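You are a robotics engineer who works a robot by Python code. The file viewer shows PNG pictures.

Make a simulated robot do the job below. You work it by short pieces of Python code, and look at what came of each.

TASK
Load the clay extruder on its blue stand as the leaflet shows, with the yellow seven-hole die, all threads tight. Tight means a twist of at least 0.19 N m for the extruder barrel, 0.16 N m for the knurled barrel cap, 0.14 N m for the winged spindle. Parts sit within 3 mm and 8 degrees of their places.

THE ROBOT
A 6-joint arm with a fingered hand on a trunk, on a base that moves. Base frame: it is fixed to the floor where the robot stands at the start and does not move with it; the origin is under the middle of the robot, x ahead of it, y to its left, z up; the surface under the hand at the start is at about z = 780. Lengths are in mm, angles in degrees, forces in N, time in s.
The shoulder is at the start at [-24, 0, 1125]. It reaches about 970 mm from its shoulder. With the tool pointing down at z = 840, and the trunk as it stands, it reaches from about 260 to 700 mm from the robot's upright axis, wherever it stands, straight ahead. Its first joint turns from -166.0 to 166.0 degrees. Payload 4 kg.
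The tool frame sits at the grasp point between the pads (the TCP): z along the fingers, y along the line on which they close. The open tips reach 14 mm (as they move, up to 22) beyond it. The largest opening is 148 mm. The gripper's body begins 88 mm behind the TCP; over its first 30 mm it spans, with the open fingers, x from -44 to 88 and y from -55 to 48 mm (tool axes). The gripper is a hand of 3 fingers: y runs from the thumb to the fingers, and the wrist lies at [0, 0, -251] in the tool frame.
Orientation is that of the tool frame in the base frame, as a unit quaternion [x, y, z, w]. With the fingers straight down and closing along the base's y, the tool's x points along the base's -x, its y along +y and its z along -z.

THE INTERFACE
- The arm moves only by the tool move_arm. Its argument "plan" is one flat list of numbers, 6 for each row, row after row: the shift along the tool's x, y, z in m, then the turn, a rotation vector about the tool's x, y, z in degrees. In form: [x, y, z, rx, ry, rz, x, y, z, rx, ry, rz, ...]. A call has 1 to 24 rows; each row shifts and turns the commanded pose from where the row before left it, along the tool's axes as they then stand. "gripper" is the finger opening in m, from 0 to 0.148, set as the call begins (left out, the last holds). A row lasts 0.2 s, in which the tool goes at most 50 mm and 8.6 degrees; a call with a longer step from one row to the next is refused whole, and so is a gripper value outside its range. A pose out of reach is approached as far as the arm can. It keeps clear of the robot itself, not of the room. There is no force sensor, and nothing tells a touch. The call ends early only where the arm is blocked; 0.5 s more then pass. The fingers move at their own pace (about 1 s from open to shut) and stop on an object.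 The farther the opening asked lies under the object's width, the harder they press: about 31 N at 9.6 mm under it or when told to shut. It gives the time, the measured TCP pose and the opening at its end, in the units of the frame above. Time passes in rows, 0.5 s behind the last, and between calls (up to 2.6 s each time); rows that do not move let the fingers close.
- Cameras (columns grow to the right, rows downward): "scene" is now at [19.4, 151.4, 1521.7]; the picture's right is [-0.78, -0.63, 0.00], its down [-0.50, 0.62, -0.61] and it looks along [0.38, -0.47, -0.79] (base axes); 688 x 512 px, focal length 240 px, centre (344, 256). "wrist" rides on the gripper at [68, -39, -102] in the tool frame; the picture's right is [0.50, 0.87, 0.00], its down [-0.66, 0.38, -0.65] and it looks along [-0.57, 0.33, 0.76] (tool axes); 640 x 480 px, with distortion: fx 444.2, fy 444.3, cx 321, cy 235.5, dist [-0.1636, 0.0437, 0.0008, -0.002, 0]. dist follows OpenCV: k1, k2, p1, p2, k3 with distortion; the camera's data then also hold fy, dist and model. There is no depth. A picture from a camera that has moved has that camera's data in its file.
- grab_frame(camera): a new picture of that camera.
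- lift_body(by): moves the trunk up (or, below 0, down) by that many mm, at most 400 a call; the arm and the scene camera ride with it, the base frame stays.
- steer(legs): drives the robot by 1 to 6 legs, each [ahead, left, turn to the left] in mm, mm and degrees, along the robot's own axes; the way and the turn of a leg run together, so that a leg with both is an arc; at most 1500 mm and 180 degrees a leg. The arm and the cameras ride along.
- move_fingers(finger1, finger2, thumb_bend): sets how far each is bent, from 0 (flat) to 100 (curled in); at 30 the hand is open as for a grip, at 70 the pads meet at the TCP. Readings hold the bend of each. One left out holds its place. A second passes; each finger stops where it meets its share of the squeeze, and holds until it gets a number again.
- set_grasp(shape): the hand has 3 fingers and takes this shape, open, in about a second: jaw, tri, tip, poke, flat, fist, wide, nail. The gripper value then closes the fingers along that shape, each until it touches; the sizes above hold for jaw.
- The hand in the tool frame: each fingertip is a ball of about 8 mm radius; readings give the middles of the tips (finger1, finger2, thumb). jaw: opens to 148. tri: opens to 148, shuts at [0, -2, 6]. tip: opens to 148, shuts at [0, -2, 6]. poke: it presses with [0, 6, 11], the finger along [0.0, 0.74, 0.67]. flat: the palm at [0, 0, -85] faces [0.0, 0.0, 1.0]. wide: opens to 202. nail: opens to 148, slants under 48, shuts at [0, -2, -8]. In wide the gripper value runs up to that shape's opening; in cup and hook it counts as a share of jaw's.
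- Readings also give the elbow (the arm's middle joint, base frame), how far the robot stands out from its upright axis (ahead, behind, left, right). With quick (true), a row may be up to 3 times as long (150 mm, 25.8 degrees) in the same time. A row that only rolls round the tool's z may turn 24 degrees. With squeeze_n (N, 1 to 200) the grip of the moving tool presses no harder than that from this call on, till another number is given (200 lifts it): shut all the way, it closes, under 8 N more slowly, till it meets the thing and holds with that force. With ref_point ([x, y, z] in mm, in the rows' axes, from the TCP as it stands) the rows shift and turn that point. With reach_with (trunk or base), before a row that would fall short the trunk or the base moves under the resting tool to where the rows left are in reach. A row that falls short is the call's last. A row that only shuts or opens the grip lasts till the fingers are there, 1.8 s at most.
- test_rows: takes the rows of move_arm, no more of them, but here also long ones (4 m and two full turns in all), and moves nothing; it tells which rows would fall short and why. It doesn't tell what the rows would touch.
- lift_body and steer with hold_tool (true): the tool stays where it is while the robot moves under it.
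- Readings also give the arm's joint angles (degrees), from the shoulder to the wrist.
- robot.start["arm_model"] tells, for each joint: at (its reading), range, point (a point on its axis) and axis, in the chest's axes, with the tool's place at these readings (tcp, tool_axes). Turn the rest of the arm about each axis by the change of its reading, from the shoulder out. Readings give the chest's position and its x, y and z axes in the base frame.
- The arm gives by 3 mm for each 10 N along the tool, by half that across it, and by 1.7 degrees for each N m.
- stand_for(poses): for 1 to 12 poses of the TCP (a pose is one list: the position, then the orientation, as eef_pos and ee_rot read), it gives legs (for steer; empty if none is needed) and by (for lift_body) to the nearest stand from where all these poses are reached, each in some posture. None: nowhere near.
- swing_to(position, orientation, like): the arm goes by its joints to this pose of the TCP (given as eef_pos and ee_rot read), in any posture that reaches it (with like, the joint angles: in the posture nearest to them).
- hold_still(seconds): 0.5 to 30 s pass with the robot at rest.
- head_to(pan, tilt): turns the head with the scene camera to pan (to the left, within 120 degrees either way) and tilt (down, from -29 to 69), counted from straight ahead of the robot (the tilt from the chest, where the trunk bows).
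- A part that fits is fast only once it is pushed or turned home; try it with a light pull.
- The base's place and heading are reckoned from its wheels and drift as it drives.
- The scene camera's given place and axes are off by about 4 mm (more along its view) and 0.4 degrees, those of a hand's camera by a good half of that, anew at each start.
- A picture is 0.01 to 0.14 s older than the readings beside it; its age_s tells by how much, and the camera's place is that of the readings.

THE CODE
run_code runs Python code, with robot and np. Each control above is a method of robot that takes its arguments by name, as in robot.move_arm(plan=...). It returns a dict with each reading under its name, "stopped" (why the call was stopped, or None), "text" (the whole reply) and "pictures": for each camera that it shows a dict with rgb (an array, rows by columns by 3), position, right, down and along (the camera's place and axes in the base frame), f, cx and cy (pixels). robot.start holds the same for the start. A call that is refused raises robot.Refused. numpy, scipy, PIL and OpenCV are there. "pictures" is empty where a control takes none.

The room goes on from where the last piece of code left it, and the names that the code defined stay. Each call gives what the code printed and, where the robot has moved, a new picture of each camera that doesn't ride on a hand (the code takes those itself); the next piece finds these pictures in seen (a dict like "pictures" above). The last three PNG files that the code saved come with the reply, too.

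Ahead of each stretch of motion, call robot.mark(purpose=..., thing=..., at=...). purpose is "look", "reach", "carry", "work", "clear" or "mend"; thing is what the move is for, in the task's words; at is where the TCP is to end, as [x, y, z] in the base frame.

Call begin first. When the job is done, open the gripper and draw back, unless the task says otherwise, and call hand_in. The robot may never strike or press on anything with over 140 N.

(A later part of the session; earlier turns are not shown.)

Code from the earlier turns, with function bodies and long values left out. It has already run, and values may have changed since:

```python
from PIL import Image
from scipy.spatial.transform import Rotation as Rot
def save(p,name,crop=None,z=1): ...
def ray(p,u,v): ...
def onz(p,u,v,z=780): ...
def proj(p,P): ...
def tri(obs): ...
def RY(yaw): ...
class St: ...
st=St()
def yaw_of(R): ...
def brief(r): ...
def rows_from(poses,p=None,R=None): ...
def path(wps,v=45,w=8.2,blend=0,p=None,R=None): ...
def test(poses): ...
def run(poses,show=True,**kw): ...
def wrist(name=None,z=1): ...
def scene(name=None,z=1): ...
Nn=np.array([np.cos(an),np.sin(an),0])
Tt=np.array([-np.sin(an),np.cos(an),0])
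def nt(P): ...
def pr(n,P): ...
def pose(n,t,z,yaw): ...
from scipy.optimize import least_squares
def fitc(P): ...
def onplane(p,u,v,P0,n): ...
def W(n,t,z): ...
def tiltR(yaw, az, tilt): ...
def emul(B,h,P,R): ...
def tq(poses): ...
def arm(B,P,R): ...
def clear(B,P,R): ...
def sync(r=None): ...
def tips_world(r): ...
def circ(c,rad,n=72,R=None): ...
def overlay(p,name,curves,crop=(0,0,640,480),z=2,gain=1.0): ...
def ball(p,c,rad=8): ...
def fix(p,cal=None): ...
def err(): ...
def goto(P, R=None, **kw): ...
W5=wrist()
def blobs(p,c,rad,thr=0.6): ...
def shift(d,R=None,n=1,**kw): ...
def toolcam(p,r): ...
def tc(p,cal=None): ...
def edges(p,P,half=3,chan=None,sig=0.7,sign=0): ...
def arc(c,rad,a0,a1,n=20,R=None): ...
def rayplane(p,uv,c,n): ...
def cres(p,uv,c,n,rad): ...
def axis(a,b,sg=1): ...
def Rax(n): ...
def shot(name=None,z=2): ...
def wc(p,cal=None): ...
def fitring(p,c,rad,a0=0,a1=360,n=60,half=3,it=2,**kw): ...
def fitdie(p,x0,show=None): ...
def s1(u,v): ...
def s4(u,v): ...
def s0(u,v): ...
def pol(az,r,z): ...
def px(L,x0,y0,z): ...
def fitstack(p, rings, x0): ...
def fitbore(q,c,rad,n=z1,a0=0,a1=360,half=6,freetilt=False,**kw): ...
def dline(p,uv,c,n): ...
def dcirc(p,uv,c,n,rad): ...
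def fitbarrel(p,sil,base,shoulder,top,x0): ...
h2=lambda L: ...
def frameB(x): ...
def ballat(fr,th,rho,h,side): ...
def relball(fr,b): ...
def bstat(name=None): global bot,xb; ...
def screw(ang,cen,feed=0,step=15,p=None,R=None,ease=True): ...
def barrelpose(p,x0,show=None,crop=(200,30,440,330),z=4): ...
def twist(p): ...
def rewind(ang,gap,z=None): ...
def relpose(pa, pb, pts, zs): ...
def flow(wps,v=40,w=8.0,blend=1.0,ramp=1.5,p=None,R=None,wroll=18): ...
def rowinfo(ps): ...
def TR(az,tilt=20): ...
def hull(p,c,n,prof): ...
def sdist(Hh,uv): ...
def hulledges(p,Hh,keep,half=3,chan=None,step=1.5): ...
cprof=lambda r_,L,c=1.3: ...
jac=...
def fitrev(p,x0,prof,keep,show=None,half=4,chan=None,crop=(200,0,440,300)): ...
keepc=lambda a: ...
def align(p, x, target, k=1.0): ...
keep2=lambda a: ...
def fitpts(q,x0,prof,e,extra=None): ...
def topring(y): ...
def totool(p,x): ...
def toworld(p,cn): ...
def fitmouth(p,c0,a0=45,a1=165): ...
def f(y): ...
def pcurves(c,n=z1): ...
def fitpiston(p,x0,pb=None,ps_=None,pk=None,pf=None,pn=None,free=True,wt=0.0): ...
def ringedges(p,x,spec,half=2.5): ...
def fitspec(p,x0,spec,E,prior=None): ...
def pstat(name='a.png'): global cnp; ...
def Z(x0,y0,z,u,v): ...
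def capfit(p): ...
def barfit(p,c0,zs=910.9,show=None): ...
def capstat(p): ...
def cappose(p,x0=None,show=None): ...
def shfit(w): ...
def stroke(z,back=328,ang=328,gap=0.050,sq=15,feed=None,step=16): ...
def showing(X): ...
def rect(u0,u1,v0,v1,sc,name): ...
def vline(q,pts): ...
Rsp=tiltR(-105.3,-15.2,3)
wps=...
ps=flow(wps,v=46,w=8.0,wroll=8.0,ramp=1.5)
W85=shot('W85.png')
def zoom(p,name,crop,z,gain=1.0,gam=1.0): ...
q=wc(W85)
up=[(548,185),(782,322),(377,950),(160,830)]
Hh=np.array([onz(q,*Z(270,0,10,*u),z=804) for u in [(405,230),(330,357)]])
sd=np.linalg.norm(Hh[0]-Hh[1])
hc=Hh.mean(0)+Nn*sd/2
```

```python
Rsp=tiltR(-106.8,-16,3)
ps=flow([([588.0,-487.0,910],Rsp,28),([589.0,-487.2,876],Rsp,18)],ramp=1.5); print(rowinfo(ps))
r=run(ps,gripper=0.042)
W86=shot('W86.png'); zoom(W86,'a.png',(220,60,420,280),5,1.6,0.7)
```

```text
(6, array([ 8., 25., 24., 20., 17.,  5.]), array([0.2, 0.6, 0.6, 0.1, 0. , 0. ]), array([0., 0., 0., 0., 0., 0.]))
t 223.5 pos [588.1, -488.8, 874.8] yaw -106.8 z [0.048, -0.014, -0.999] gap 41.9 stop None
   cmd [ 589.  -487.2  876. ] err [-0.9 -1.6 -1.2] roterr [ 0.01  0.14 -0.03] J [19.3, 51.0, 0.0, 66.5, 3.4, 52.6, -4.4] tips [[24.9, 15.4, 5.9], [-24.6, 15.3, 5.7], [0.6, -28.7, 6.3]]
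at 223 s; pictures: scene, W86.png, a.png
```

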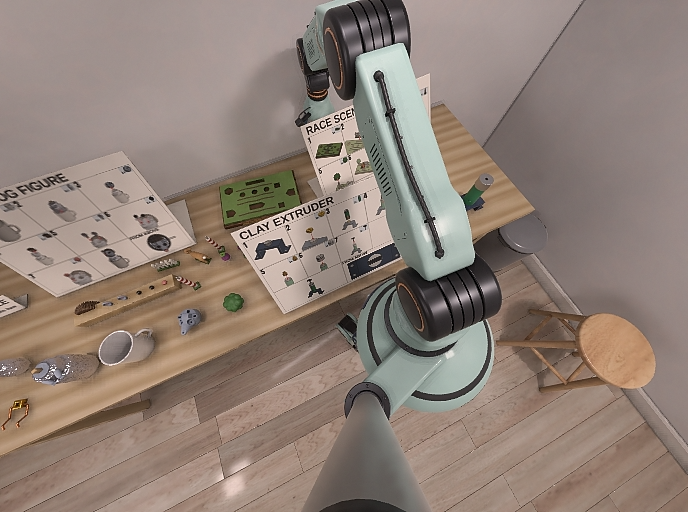

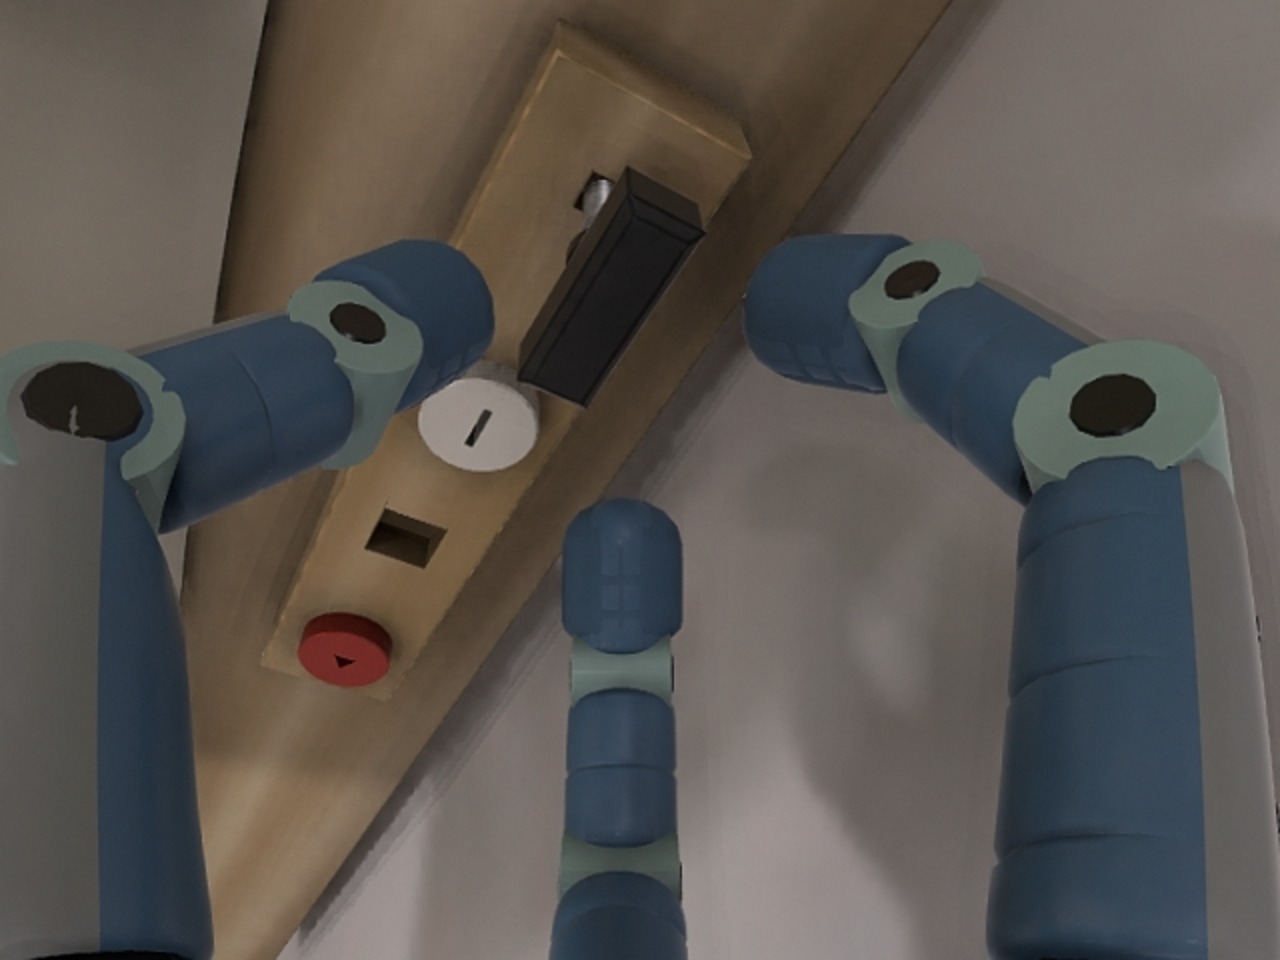

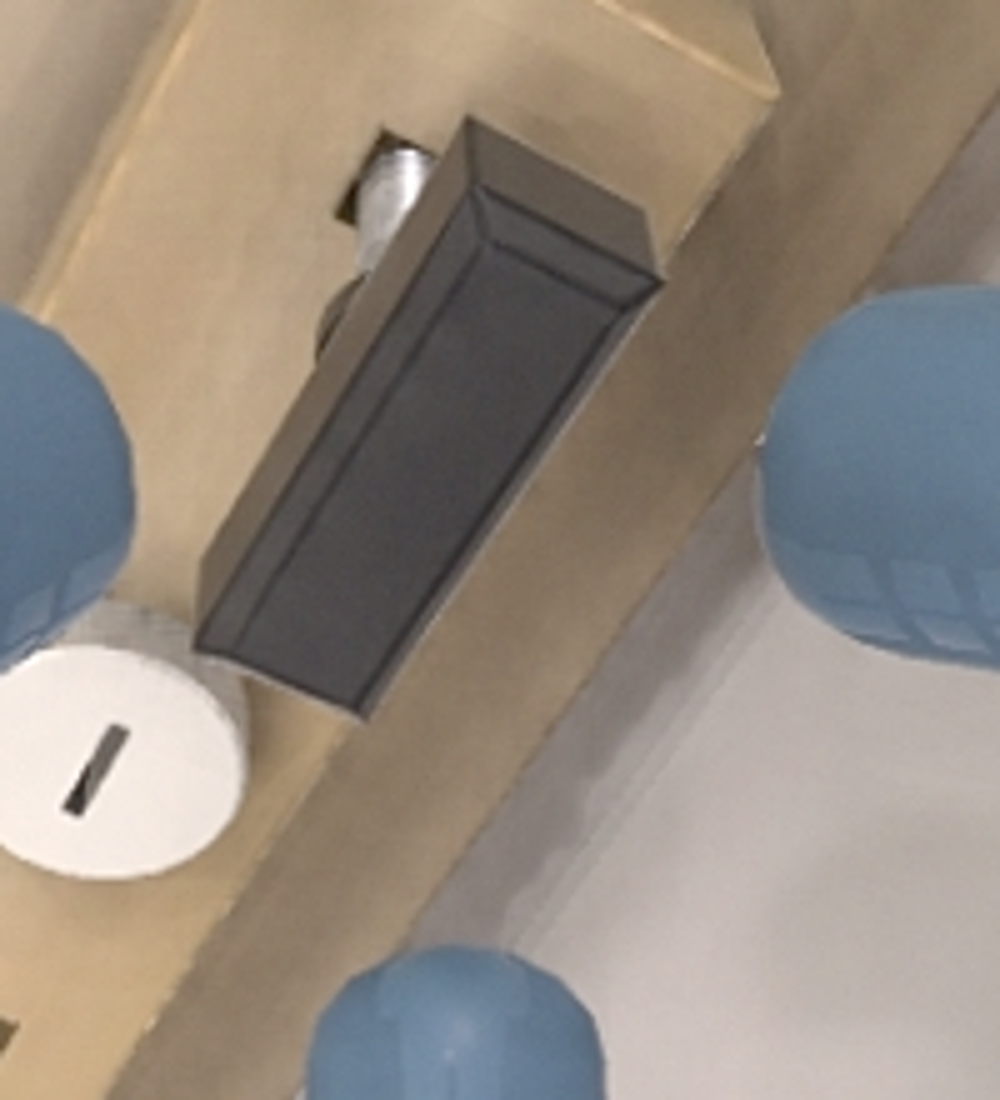

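```python
q1=wc(W85); q2=wc(W86)
P1=[(548,185),(782,322),(377,950),(160,830),(540,125),(757,262),(160,752),(566,255),(728,347),(405,230),(330,357)]
P2=[(474,182),(665,281),(366,722),(194,649),(468,114),(644,208),(201,562),(487,240),(622,309),(383,128),(335,214)]
Xs=[]
for a,b in zip(P1,P2):
    X,e=tri([(q1,*Z(270,0,10,*a)),(q2,*Z(220,60,5,*b))]); Xs.append(X); print(X,e)
for z in (843,845,847,849):
    C=np.array([onz(q2,*Z(220,60,5,*u),z=z) for u in P2[:4]]); print(z,C.mean(0),np.linalg.norm(C[0]-C[1]),np.linalg.norm(C[2]-C[3]),np.linalg.norm(C[1]-C[2]),np.linalg.norm(C[0]-C[3]),np.degrees(np.arctan2(*(C[1]-C[2]+C[0]-C[3])[1::-1])))
Hh=np.array([onz(q2,*Z(220,60,5,*u),z=804) for u in P2[-2:]]); sd=np.linalg.norm(Hh[0]-Hh[1]); hc=Hh.mean(0)+Nn*sd/2; print('hole',Hh,sd,hc)
print(W86['tcp'])
```

```text
[ 585.91 -467.17  844.43] [array([0.2, 0. ]), array([-0.4, -0.1])]
[ 599.   -470.47  846.15] [array([ 0.3, -0. ]), array([-0.5,  0. ])]
[ 587.05 -508.63  846.96] [array([0.2, 0. ]), array([-0.4, -0.1])]
[ 574.   -504.43  847.15] [array([0., 0.]), array([-0.1, -0. ])]
[ 585.76 -466.64  835.02] [array([ 0., -0.]), array([-0.1,  0. ])]
[ 598.81 -470.79  834.77] [array([ 0.2, -0. ]), array([-0.4, -0. ])]
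[ 573.81 -504.53  836.1 ] [array([ 0., -0.]), array([-0.1, -0. ])]
[ 587.29 -469.68  847.  ] [array([ 0.1, -0. ]), array([-0.2, -0. ])]
[ 596.22 -471.62  848.94] [array([0.3, 0. ]), array([-0.5, -0. ])]
[ 583.21 -482.36  802.59] [array([-0.1, -0.1]), array([0.1, 0.1])]
[ 580.84 -491.34  801.07] [array([-0., -0.]), array([-0.,  0.])]
843 [ 587.   -489.72  843.  ] 14.301616069897968 14.199894861361352 41.58801630310312 41.476441010037746 73.09670386284141
845 [ 586.73 -488.51  845.  ] 14.084304202203077 13.984128638976943 40.95608985140813 40.846209935648794 73.09670386284155
847 [ 586.46 -487.31  847.  ] 13.866992334508092 13.768362416592549 40.32416339971318 40.215978861259906 73.09670386284145
849 [ 586.19 -486.1   849.  ] 13.649680466813217 13.552596194208155 39.69223694801823 39.58574778687098 73.09670386284145
hole [[ 583.02 -481.76  804.  ]
 [ 580.63 -489.97  804.  ]] 8.552096276522496 [ 585.95 -486.98  804.  ]
[ 588.75 -488.78  874.5 ]
at 223 s; pictures: none, as the robot has not moved
```

```python
ps=flow([([591.0,-487.45,848.3],Rsp)],v=11,ramp=1.2); print(rowinfo(ps))
r=run(ps)
W87=shot('W87.png')
q=wc(W87)
def wingpts(c,R,L=40.5,T=13.9,h=11.0,ch=2.0):
    P=[]
    for (l,t,z) in [(L/2,T/2,0),(L/2,T/2,-h),(L/2-ch,T/2-ch,ch)]:
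        C=np.array([[l,t,z],[-l,t,z],[-l,-t,z],[l,-t,z],[l,t,z]])
        for a,b in zip(C[:-1],C[1:]): P+=list(np.linspace(a,b,int(np.linalg.norm(b-a)/1.5)))
    return R.apply(np.array(P))+c
overlay(q,'a.png',[(wingpts(np.array([586.55,-487.75,846.3]),Rot.from_euler('z',73.1,degrees=True)),'red')],crop=(220,80,420,300),z=5,gain=2)
print(W87['R'].inv().apply(np.array([586.55,-487.75,840.8])-W87['tcp']))
```

```text
(4, array([ 4., 10., 10.,  4.]), array([0., 0., 0., 0.]), array([0., 0., 0., 0.]))
t 224.6 pos [590.6, -488.6, 848.0] yaw -106.8 z [0.048, -0.014, -0.999] gap 41.9 stop None
   cmd [ 591.  -487.4  848.3] err [-0.4 -1.2 -0.3] roterr [ 0.01  0.14 -0.03] J [19.1, 53.6, 0.0, 66.1, 3.4, 50.5, -4.4] tips [[24.9, 15.4, 5.9], [-24.6, 15.3, 5.7], [0.6, -28.7, 6.3]]
[-0.89 -3.96  7.22]
at 225 s; pictures: scene, W87.png, a.png
```

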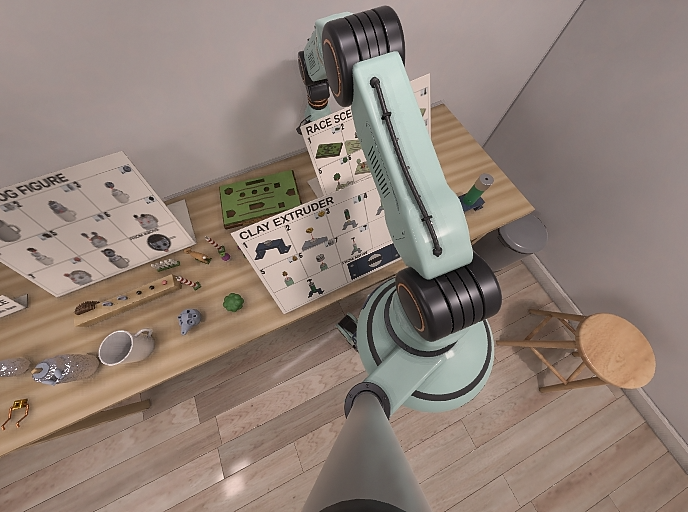

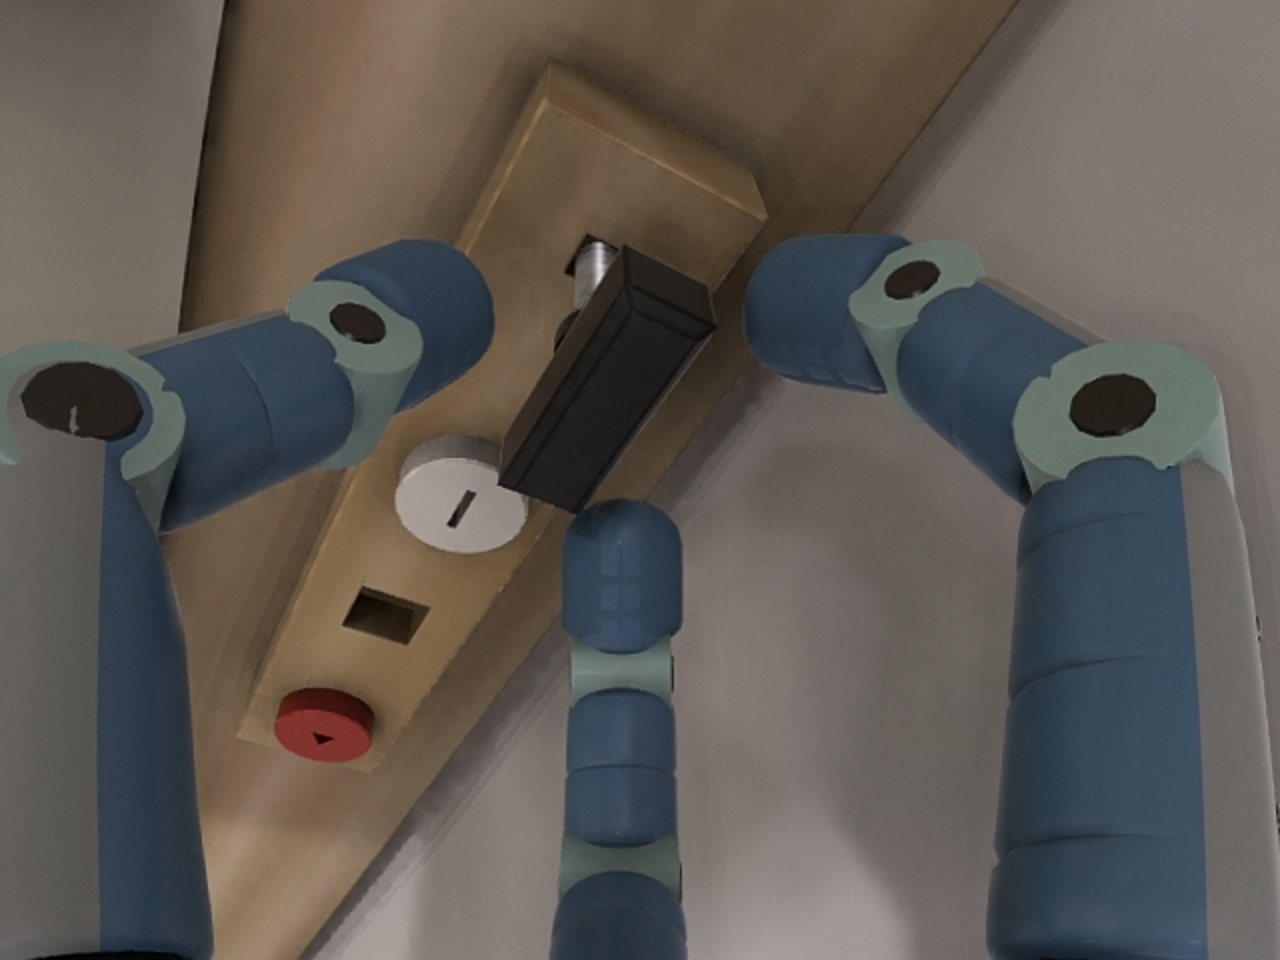

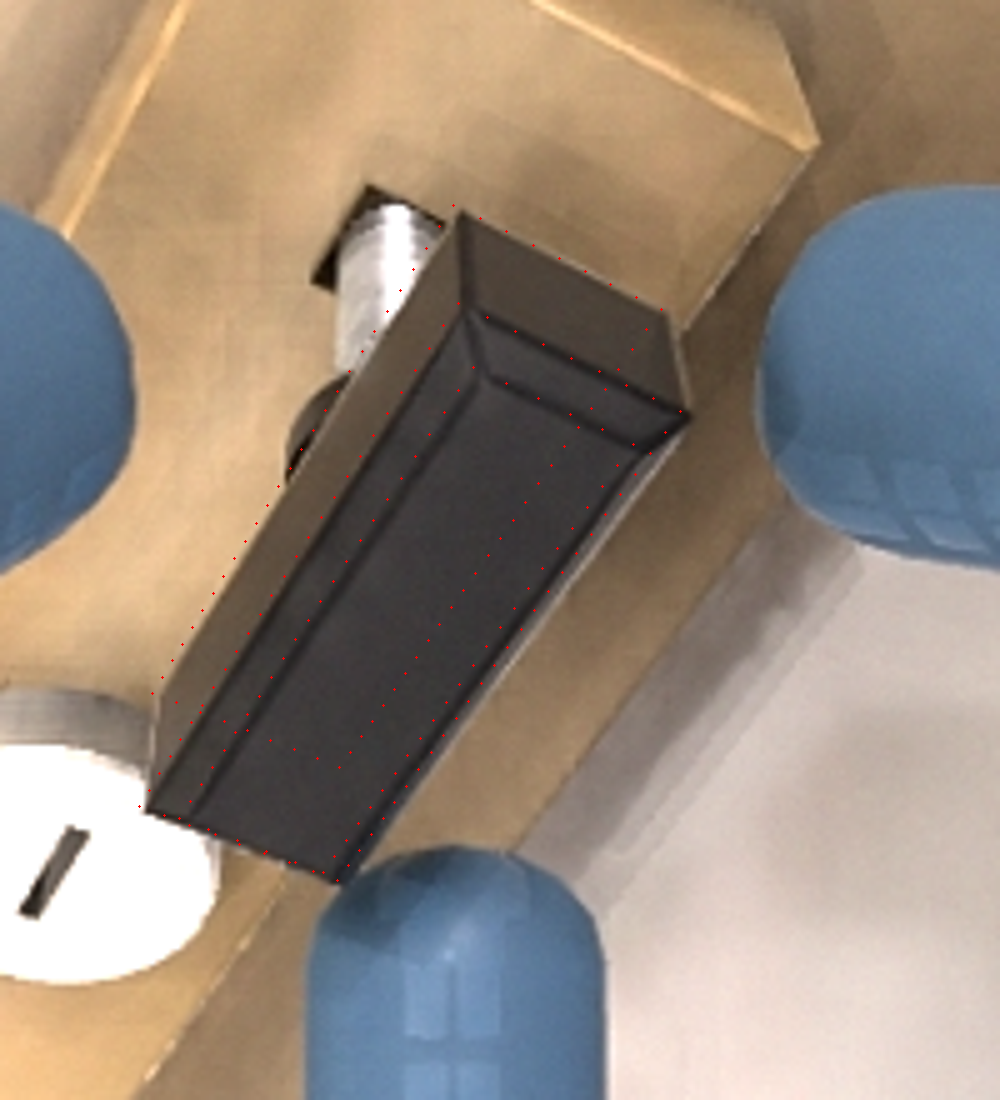

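```python
d=st.R.apply([-0.7,1.2,1.0]); print(d)
r=run([(st.p+d,st.R)])
r=run([(st.p,st.R)]*2,gripper=0.0,squeeze_n=12)
W88=shot('W88.png'); zoom(W88,'a.png',(220,80,420,300),5,1.6,0.7)
```

```text
[ 1.   -1.03 -0.94]
t 225.0 pos [590.4, -491.0, 847.8] yaw -106.8 z [0.048, -0.014, -0.999] gap 41.9 stop None
   cmd [ 592.  -488.5  847.4] err [-1.6 -2.5  0.4] roterr [ 0.01  0.14 -0.03] J [19.2, 54.0, 0.0, 65.4, 3.4, 50.8, -4.4] tips [[24.9, 15.4, 5.9], [-24.6, 15.3, 5.7], [0.6, -28.7, 6.3]]
t 226.5 pos [590.3, -490.9, 847.7] yaw -106.8 z [0.048, -0.014, -0.999] gap 19.6 stop None
   cmd [ 592.  -488.5  847.4] err [-1.7 -2.4  0.3] roterr [ 0.01  0.14 -0.03] J [19.2, 54.0, 0.0, 65.4, 3.4, 50.8, -4.4] tips [[9.0, 8.7, 2.9], [-10.2, 8.3, 2.0], [-0.4, -15.7, 6.3]]
at 227 s; pictures: scene, W88.png, a.png
```

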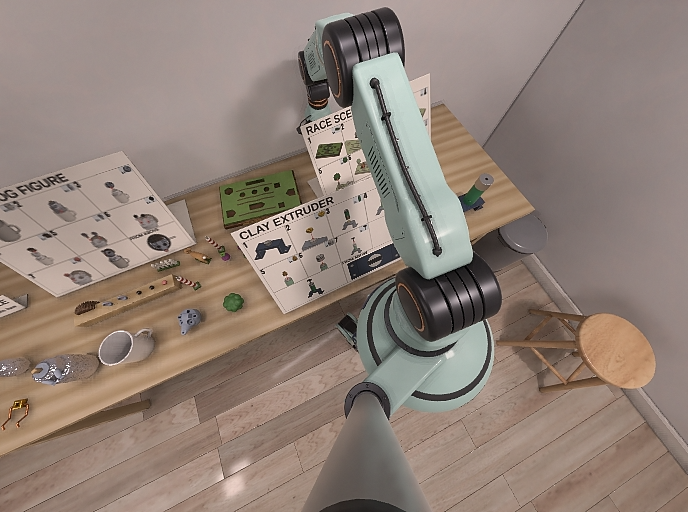

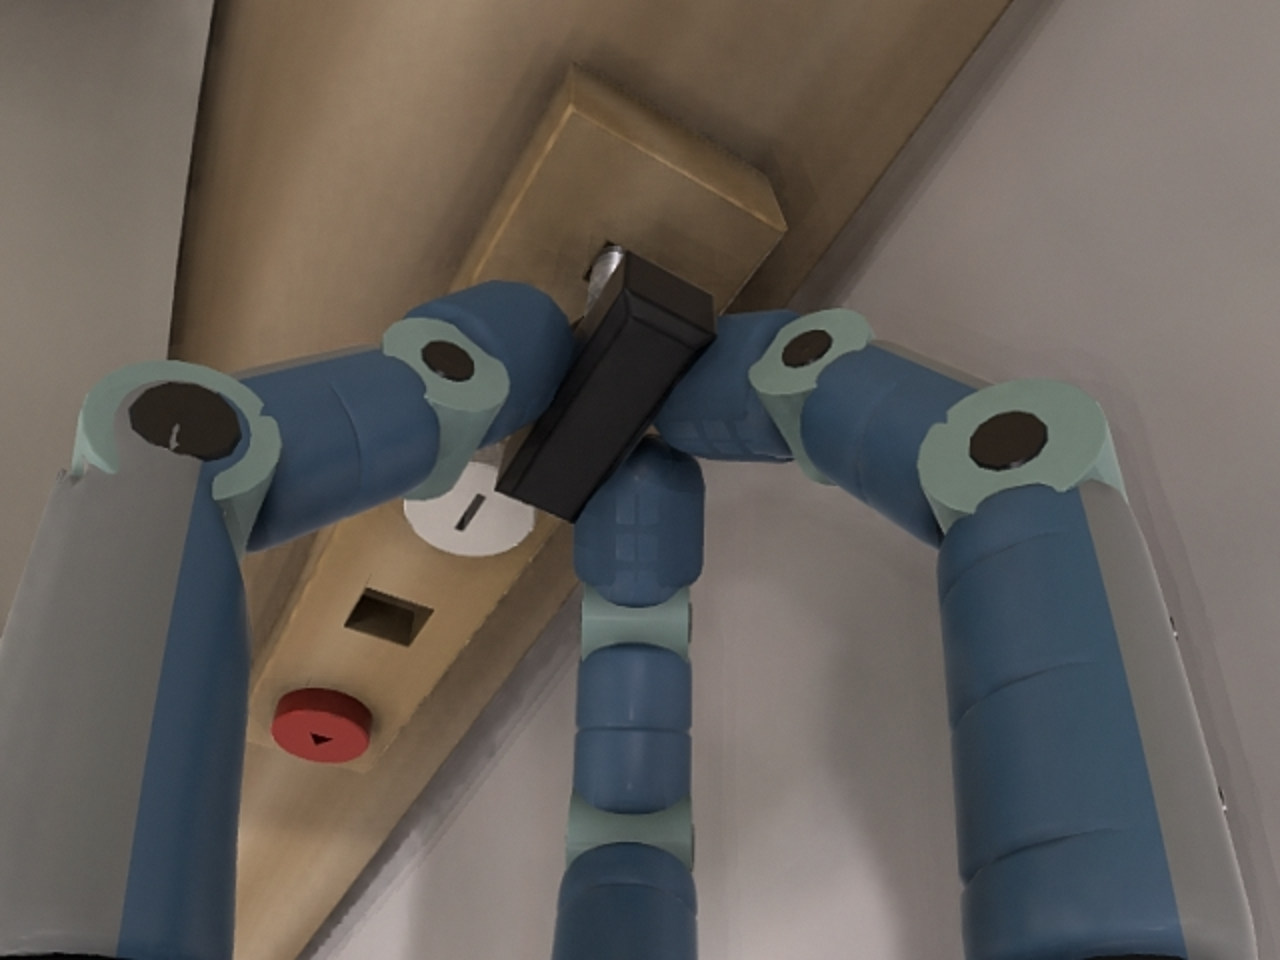

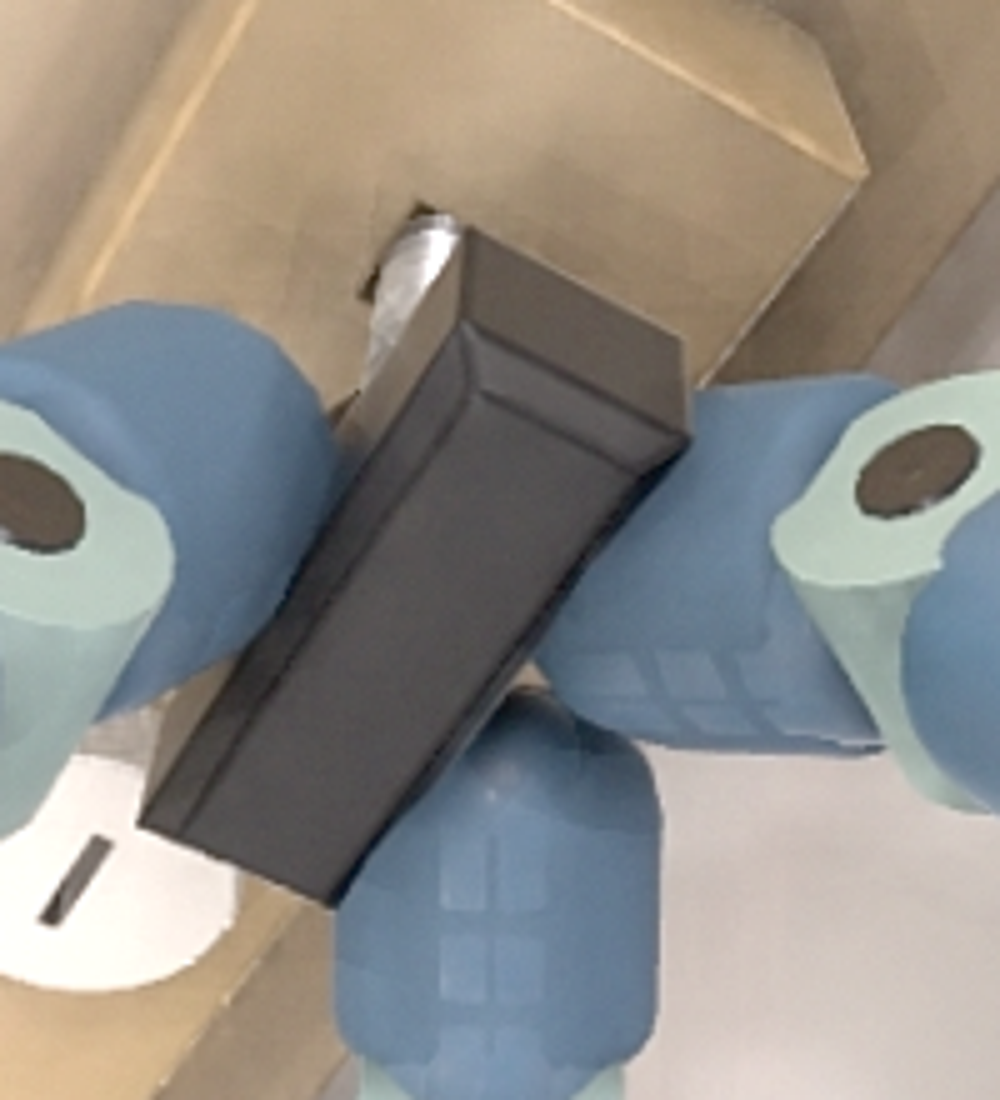

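```python
L_,T_,H_,CH=40.5,13.9,11.0,2.0
WM={'A':(L_/2,T_/2,0),'B':(L_/2,-T_/2,0),'C':(-L_/2,-T_/2,0),'D':(-L_/2,T_/2,0),"A'":(L_/2,T_/2,-H_),"B'":(L_/2,-T_/2,-H_),"D'":(-L_/2,T_/2,-H_),'a':(L_/2-CH,T_/2-CH,CH),'b':(L_/2-CH,-T_/2+CH,CH),'d':(-L_/2+CH,T_/2-CH,CH)}
def wingfit(p,obs,x0,show=None,crop=(220,80,420,300)):
    q=wc(p); M=np.array([WM[k] for k in obs]); uv=np.array(list(obs.values()))
    RR=lambda x:Rax(axis(x[3],x[4]))*Rot.from_euler('z',x[5],degrees=True)
    f=lambda x:(proj(q,RR(x).apply(M)+x[:3])-uv).ravel()
    o=least_squares(f,np.array(x0,float),jac=jac(f)); x=o.x
    if show: overlay(q,show,[(wingpts(x[:3],RR(x)),'red'),(np.array([x[:3]-h*axis(x[3],x[4]) for h in range(12,62,2)]),'cyan')],crop=crop,z=5,gain=2)
    return x,np.round(np.abs(o.fun).max(),2)
zz=lambda u,v:Z(220,80,5,u,v)
o87={'A':zz(467,307),'B':zz(691,415),'C':zz(342,886),'D':zz(145,810),"A'":zz(460,210),"B'":zz(668,313),"D'":zz(160,698),'a':zz(484,374),'b':zz(642,452),'d':zz(190,818)}
o88={'A':zz(463,320),'B':zz(692,436),'C':zz(333,908),'D':zz(138,826),"A'":zz(466,226),"B'":zz(684,337),"D'":zz(157,718),'a':zz(476,390),'b':zz(638,473),'d':zz(182,836)}
print(wingfit(W87,o87,[586.5,-487.7,846.3,0,0,73]))
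x88,e=wingfit(W88,o88,[586.5,-487.7,846.3,0,0,73],show='a.png'); print(x88,e,totool(W88,x88))
for w,pts in ((W87,[(545,97),(767,217),(238,738),(375,772),(591,233),(565,273)]),(W88,[(570,103),(787,229),(242,740),(372,773),(609,240),(584,278)])):
    print(np.round([onz(wc(w),u/2-.5,v/2-.5,804)[:2] for u,v in pts],1).tolist())
```

```text
(array([ 587.06, -487.94,  846.31,    0.2 ,   -0.01,   72.99]), np.float64(0.82))
[ 587.2  -489.36  848.57   -3.08    0.84   72.81] 1.09 (array([-0.62, -3.57, -0.8 ]), array([-0.  , -0.01, -1.  ]))
[[572.2, -458.8], [614.2, -471.6], [509.3, -667.2], [551.9, -678.7], [584.3, -481.4], [581.3, -490.3]]
[[577.0, -460.8], [619.0, -474.9], [510.9, -670.0], [551.4, -681.6], [588.4, -483.9], [585.5, -492.4]]
at 227 s; pictures: a.png
```

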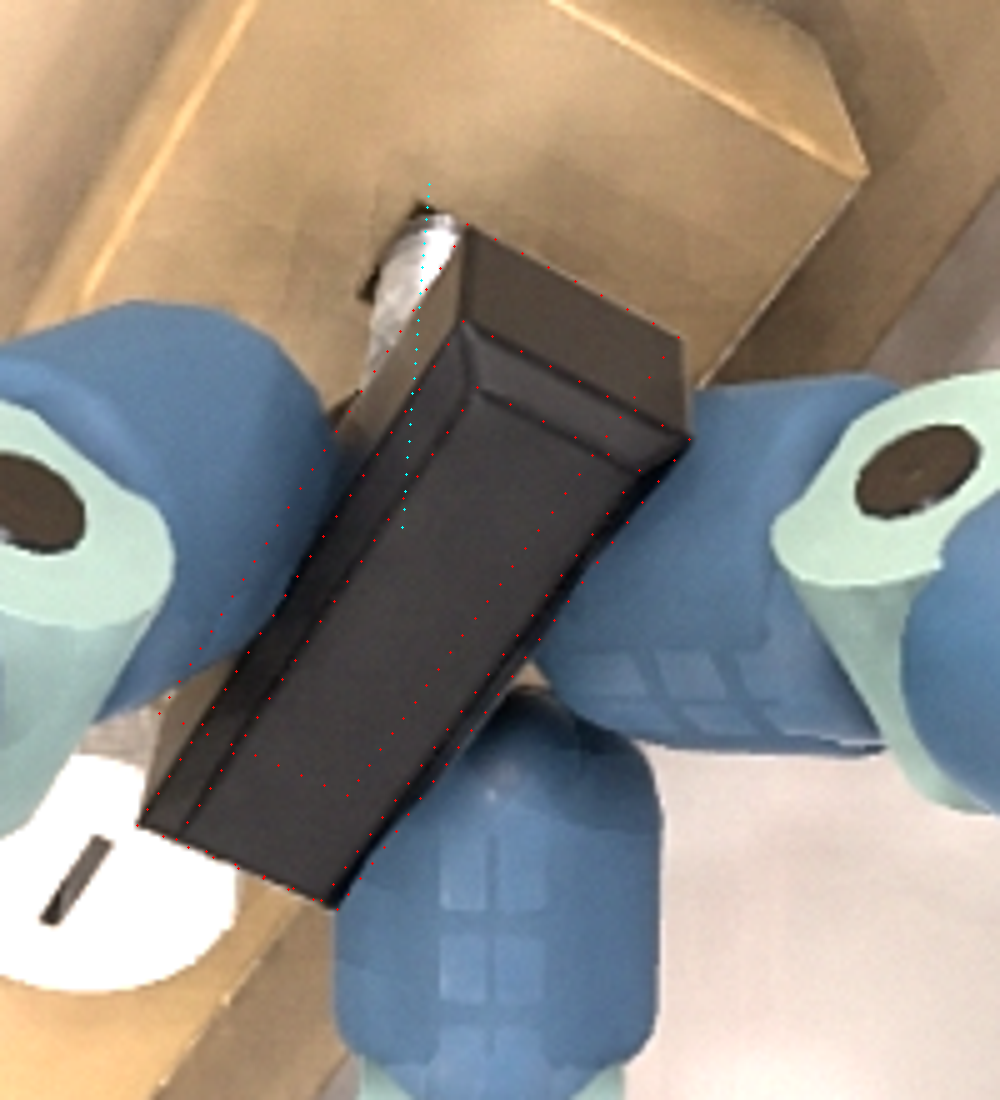

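```python
robot.mark(purpose='carry',thing='winged spindle',at=[88.5,-706,990])
ps=flow([(st.p+st.R.apply([0,0,-34]),st.R)],v=9,ramp=1.2); print(rowinfo(ps))
r=run(ps)
W89=shot('W89.png'); zoom(W89,'a.png',(220,80,420,300),5,1.6,0.7)
```

```text
(5, array([4., 9., 9., 9., 4.]), array([0., 0., 0., 0., 0.]), array([0., 0., 0., 0., 0.]))
t 228.0 pos [589.8, -491.2, 881.4] yaw -106.8 z [0.048, -0.014, -0.999] gap 16.9 stop None
   cmd [ 590.3 -488.   881.3] err [-0.5 -3.2  0.1] roterr [ 0.01  0.14 -0.03] J [19.4, 50.7, 0.0, 65.9, 3.3, 53.5, -4.5] tips [[6.9, 8.3, 2.5], [-7.7, 8.6, 1.9], [-0.4, -15.7, 6.3]]
at 228 s; pictures: scene, W89.png, a.png
```

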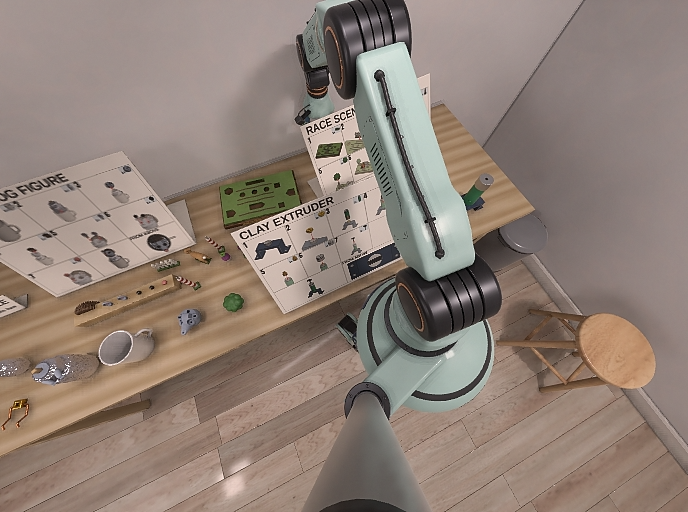

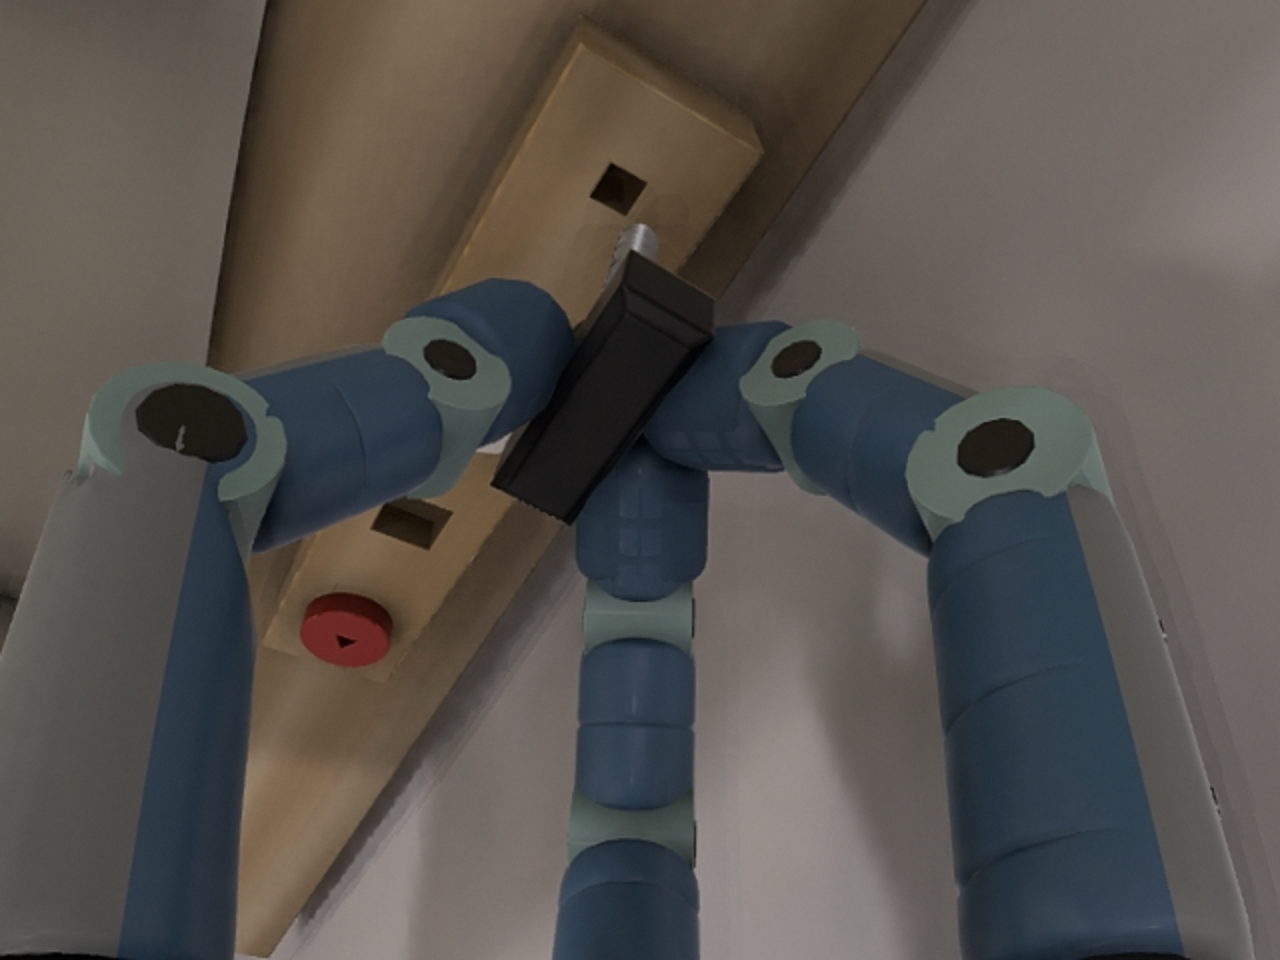

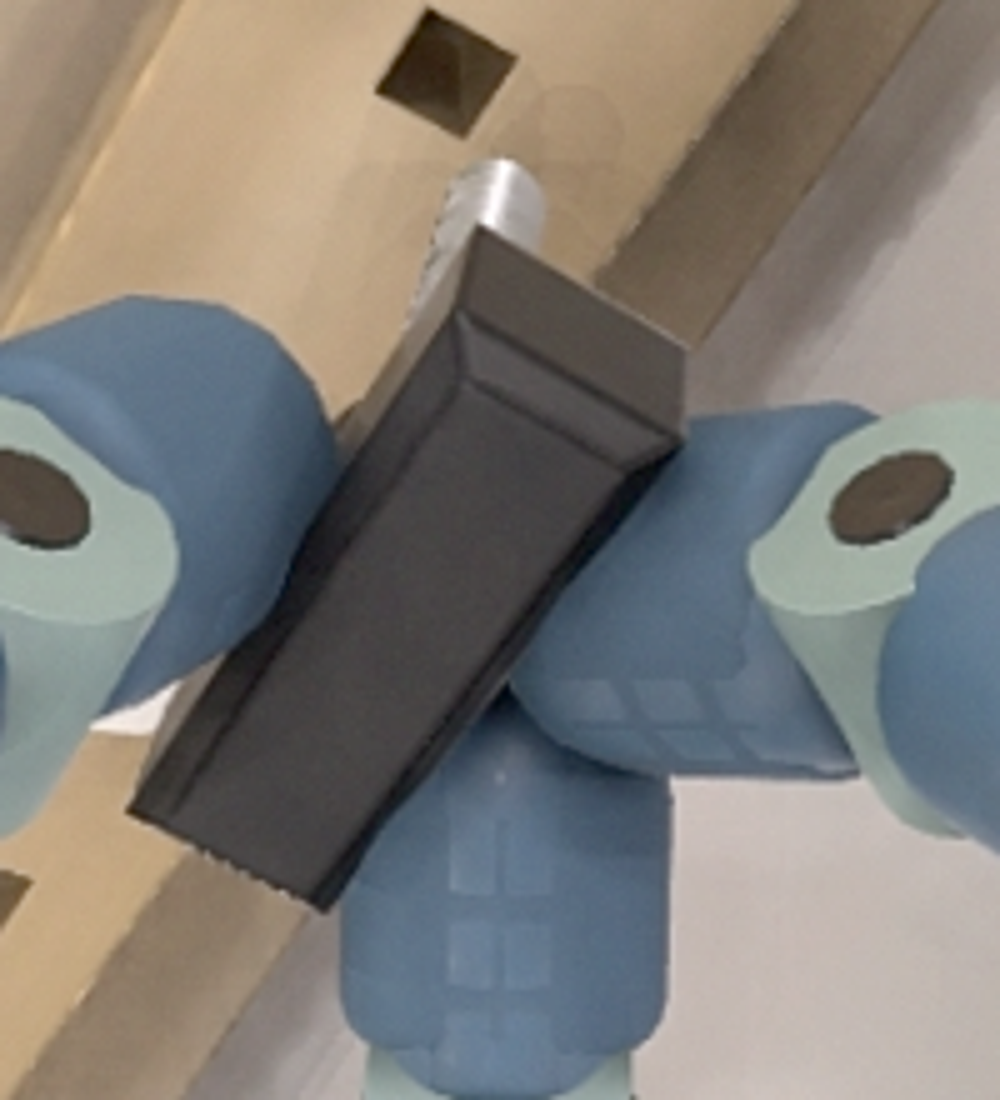

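```python
o89={'A':zz(458,305),'B':zz(683,440),'C':zz(324,914),'D':zz(128,809),"A'":zz(480,223),"B'":zz(688,350),"D'":zz(160,718),'a':zz(466,378),'b':zz(622,473),'d':zz(168,817)}
x89,e=wingfit(W89,o89,[586.5,-489.7,882,-8,2,73],show='a.png'); print(x89,e,totool(W89,x89))
n=totool(W89,x89)[1]; print(np.degrees(np.arctan2(n[:2],-n[2])))
q=wc(W89)
print([np.round(onz(q,*zz(*u),z=804),1) for u in [(430,7),(518,57),(466,138),(375,90)]])
overlay(q,'b.png',[(circ(x89[:3]-h*axis(x89[3],x89[4]),4,R=Rax(axis(x89[3],x89[4]))),c) for h,c in ((50,'red'),(55,'cyan'),(60,'yellow'))],crop=(280,90,350,160),z=12,gain=1.5)
```

```text
[ 585.5  -490.23  881.78   -8.9     3.41   71.98] 1.69 (array([-0.97, -4.1 , -0.13]), array([ 0.01, -0.12, -0.99]))
[ 0.63 -6.62]
[array([ 588.2, -483.9,  804. ]), array([ 596.5, -486.8,  804. ]), array([ 593.8, -495.1,  804. ]), array([ 585.2, -492.3,  804. ])]
at 228 s; pictures: a.png, b.png
```

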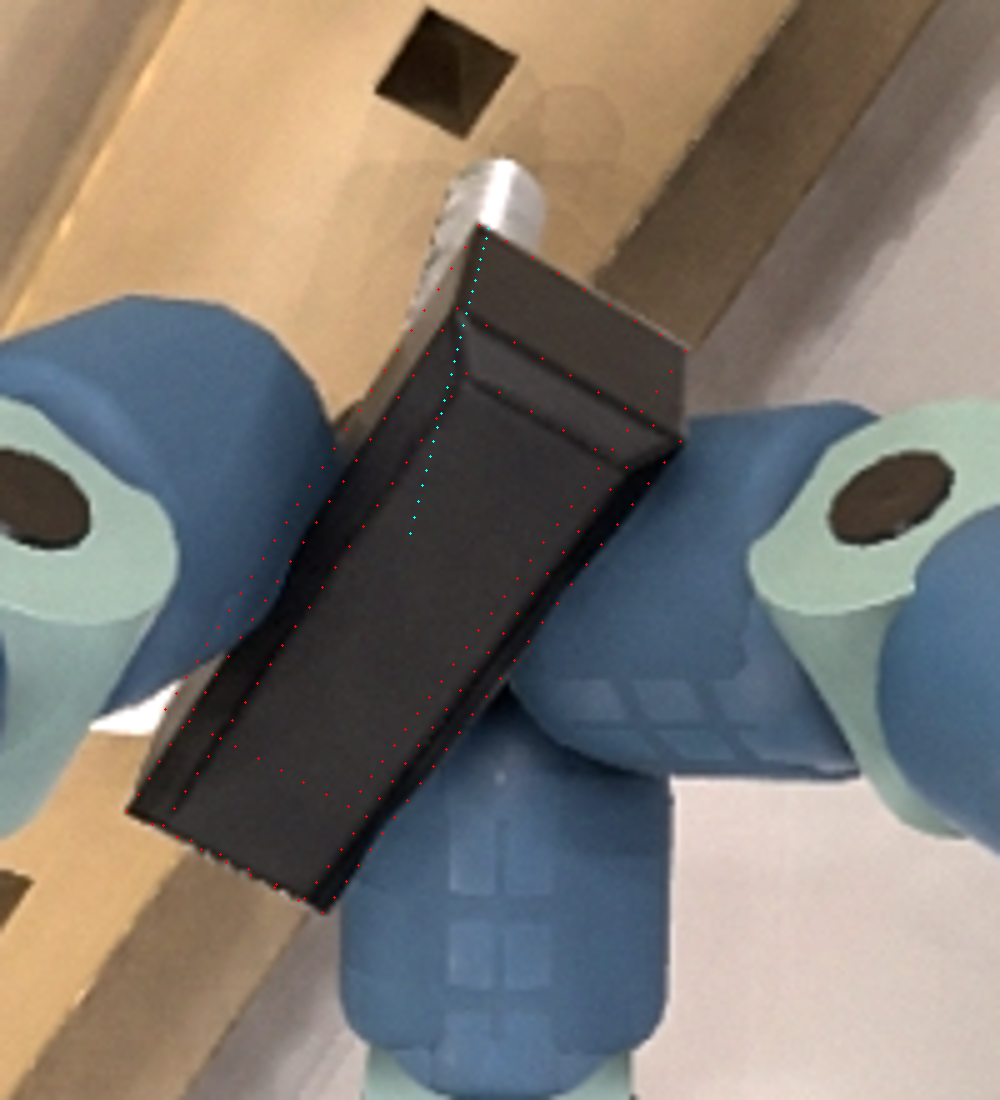

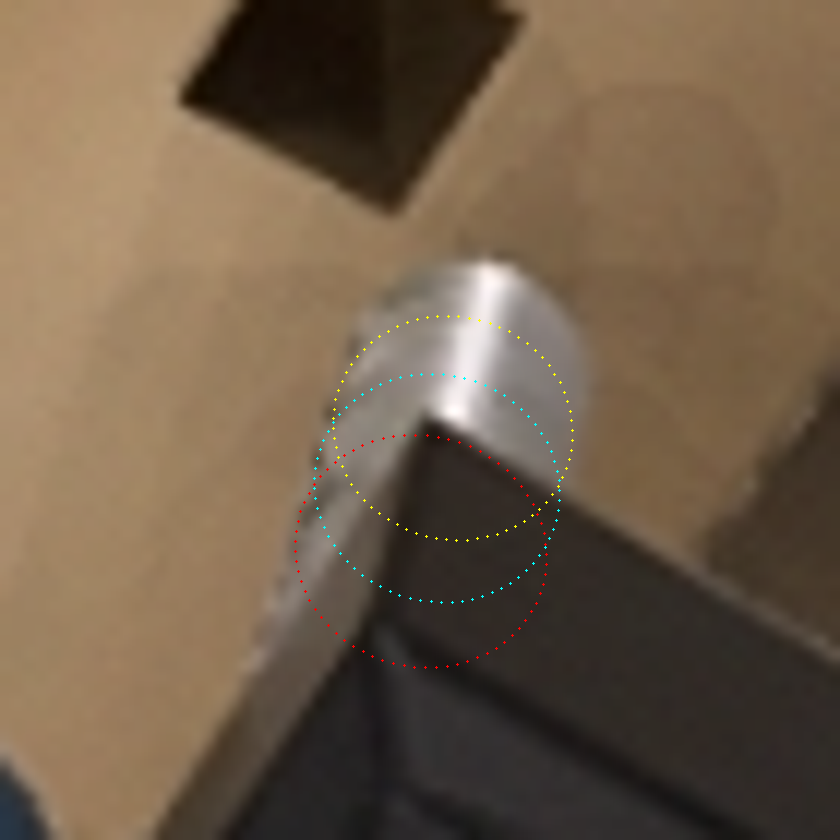

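```python
ct,nt_=totool(W89,x89); LS=65.0
def upright(yaw,n_t):
    R=RY(yaw); n=R.apply(n_t); ax=np.cross(n,[0,0,1]); return Rot.from_rotvec(ax/np.linalg.norm(ax)*np.arccos(n[2]))*R
Rup=upright(-16,nt_); tipT=ct-LS*nt_; print(tipT,Rup.apply(nt_))
hole=np.array([88.8,-706.2,940.3])
pup=hole+[0,0,24]-Rup.apply(tipT); print(pup)
wps=[([580,-487,980],st.R,36),([562,-492,1120],tiltR(-103,-16,3)),([500,-520,1160],RY(-92)),([380,-600,1155],upright(-70,nt_)),([205,-690,1115],upright(-36,nt_)),(pup+[0,0,35],Rup,40),(pup,Rup,22)]
ps=flow(wps,v=44,w=8.0,wroll=8.0,ramp=1.5); print(rowinfo(ps)); r=test(ps)
for p_,R_ in ps:
    tp=p_+R_.apply(tipT); print(np.round(tp@Nn),np.round(tp@Tt),np.round(tp[2]),end=' | ')
```

```text
[-1.68  3.4  64.43] [-0. -0.  1.]
[  88.99 -702.03 1028.71]
(22, array([12., 36., 36., 40., 43., 43., 39., 40., 42., 43., 43., 43., 43.,
       43., 43., 43., 41., 39., 38., 28., 22.,  7.]), array([ 0. ,  0. ,  0. , -0.6, -1.2, -1.2, -2.5, -6. , -6.3, -6.6, -6.6,
       -6.7, -7.3, -7.3, -7.3, -7.3, -6.7, -6.1, -6.1, -4.4,  0. ,  0. ]), array([0. , 0. , 0. , 0. , 0. , 0. , 0.5, 1.7, 1.8, 2. , 2. , 1.8, 0.9,
       0.9, 0.9, 0.9, 0.8, 0.7, 0.7, 0.5, 0. , 0. ]))
every row is in reach
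fingertips at the last pose, as now bent (base frame): [[83.0, -693.0, 1024.0], [98.0, -697.0, 1025.0], [83.0, -719.0, 1024.0]]
703.0 -318.0 829.0 | 699.0 -319.0 864.0 | 696.0 -320.0 900.0 | 691.0 -321.0 940.0 | 687.0 -324.0 982.0 | 681.0 -328.0 1024.0 | 666.0 -339.0 1059.0 | 639.0 -360.0 1082.0 | 608.0 -388.0 1093.0 | 578.0 -420.0 1093.0 | 547.0 -453.0 1092.0 | 516.0 -486.0 1088.0 | 486.0 -516.0 1081.0 | 455.0 -544.0 1072.0 | 424.0 -573.0 1063.0 | 393.0 -601.0 1054.0 | 361.0 -622.0 1042.0 | 328.0 -636.0 1027.0 | 296.0 -648.0 1011.0 | 276.0 -656.0 992.0 | 271.0 -658.0 972.0 | 271.0 -658.0 964.0 |
at 228 s; pictures: scene
```

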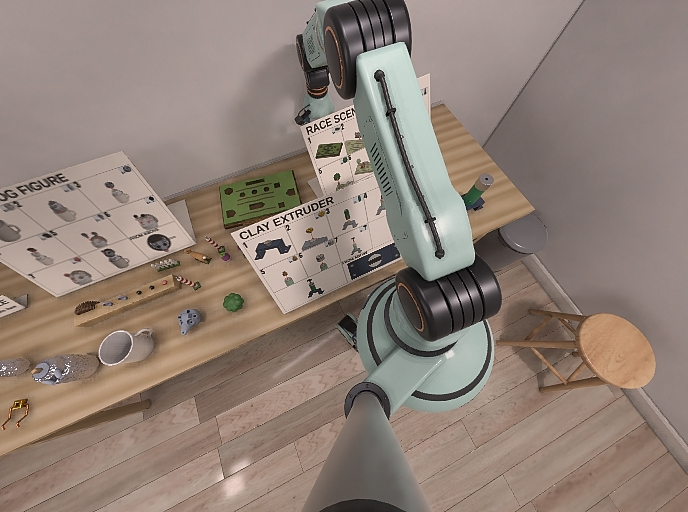

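```python
r=run(ps)
W90=shot('W90.png'); zoom(W90,'a.png',(220,60,420,280),5,1.4,0.75)
```

```text
t 232.9 pos [88.2, -701.3, 1029.1] yaw -16.0 z [-0.045, -0.107, -0.993] gap 18.3 stop None
   cmd [  89.  -702.  1028.7] err [-0.8  0.7  0.4] roterr [ 0.08  0.16 -0.01] J [74.8, 13.4, 0.0, 115.5, 4.6, 44.0, -151.7] tips [[6.0, 7.4, 2.2], [-8.5, 7.8, 0.7], [0.0, -17.2, 6.4]]
at 233 s; pictures: scene, W90.png, a.png
```

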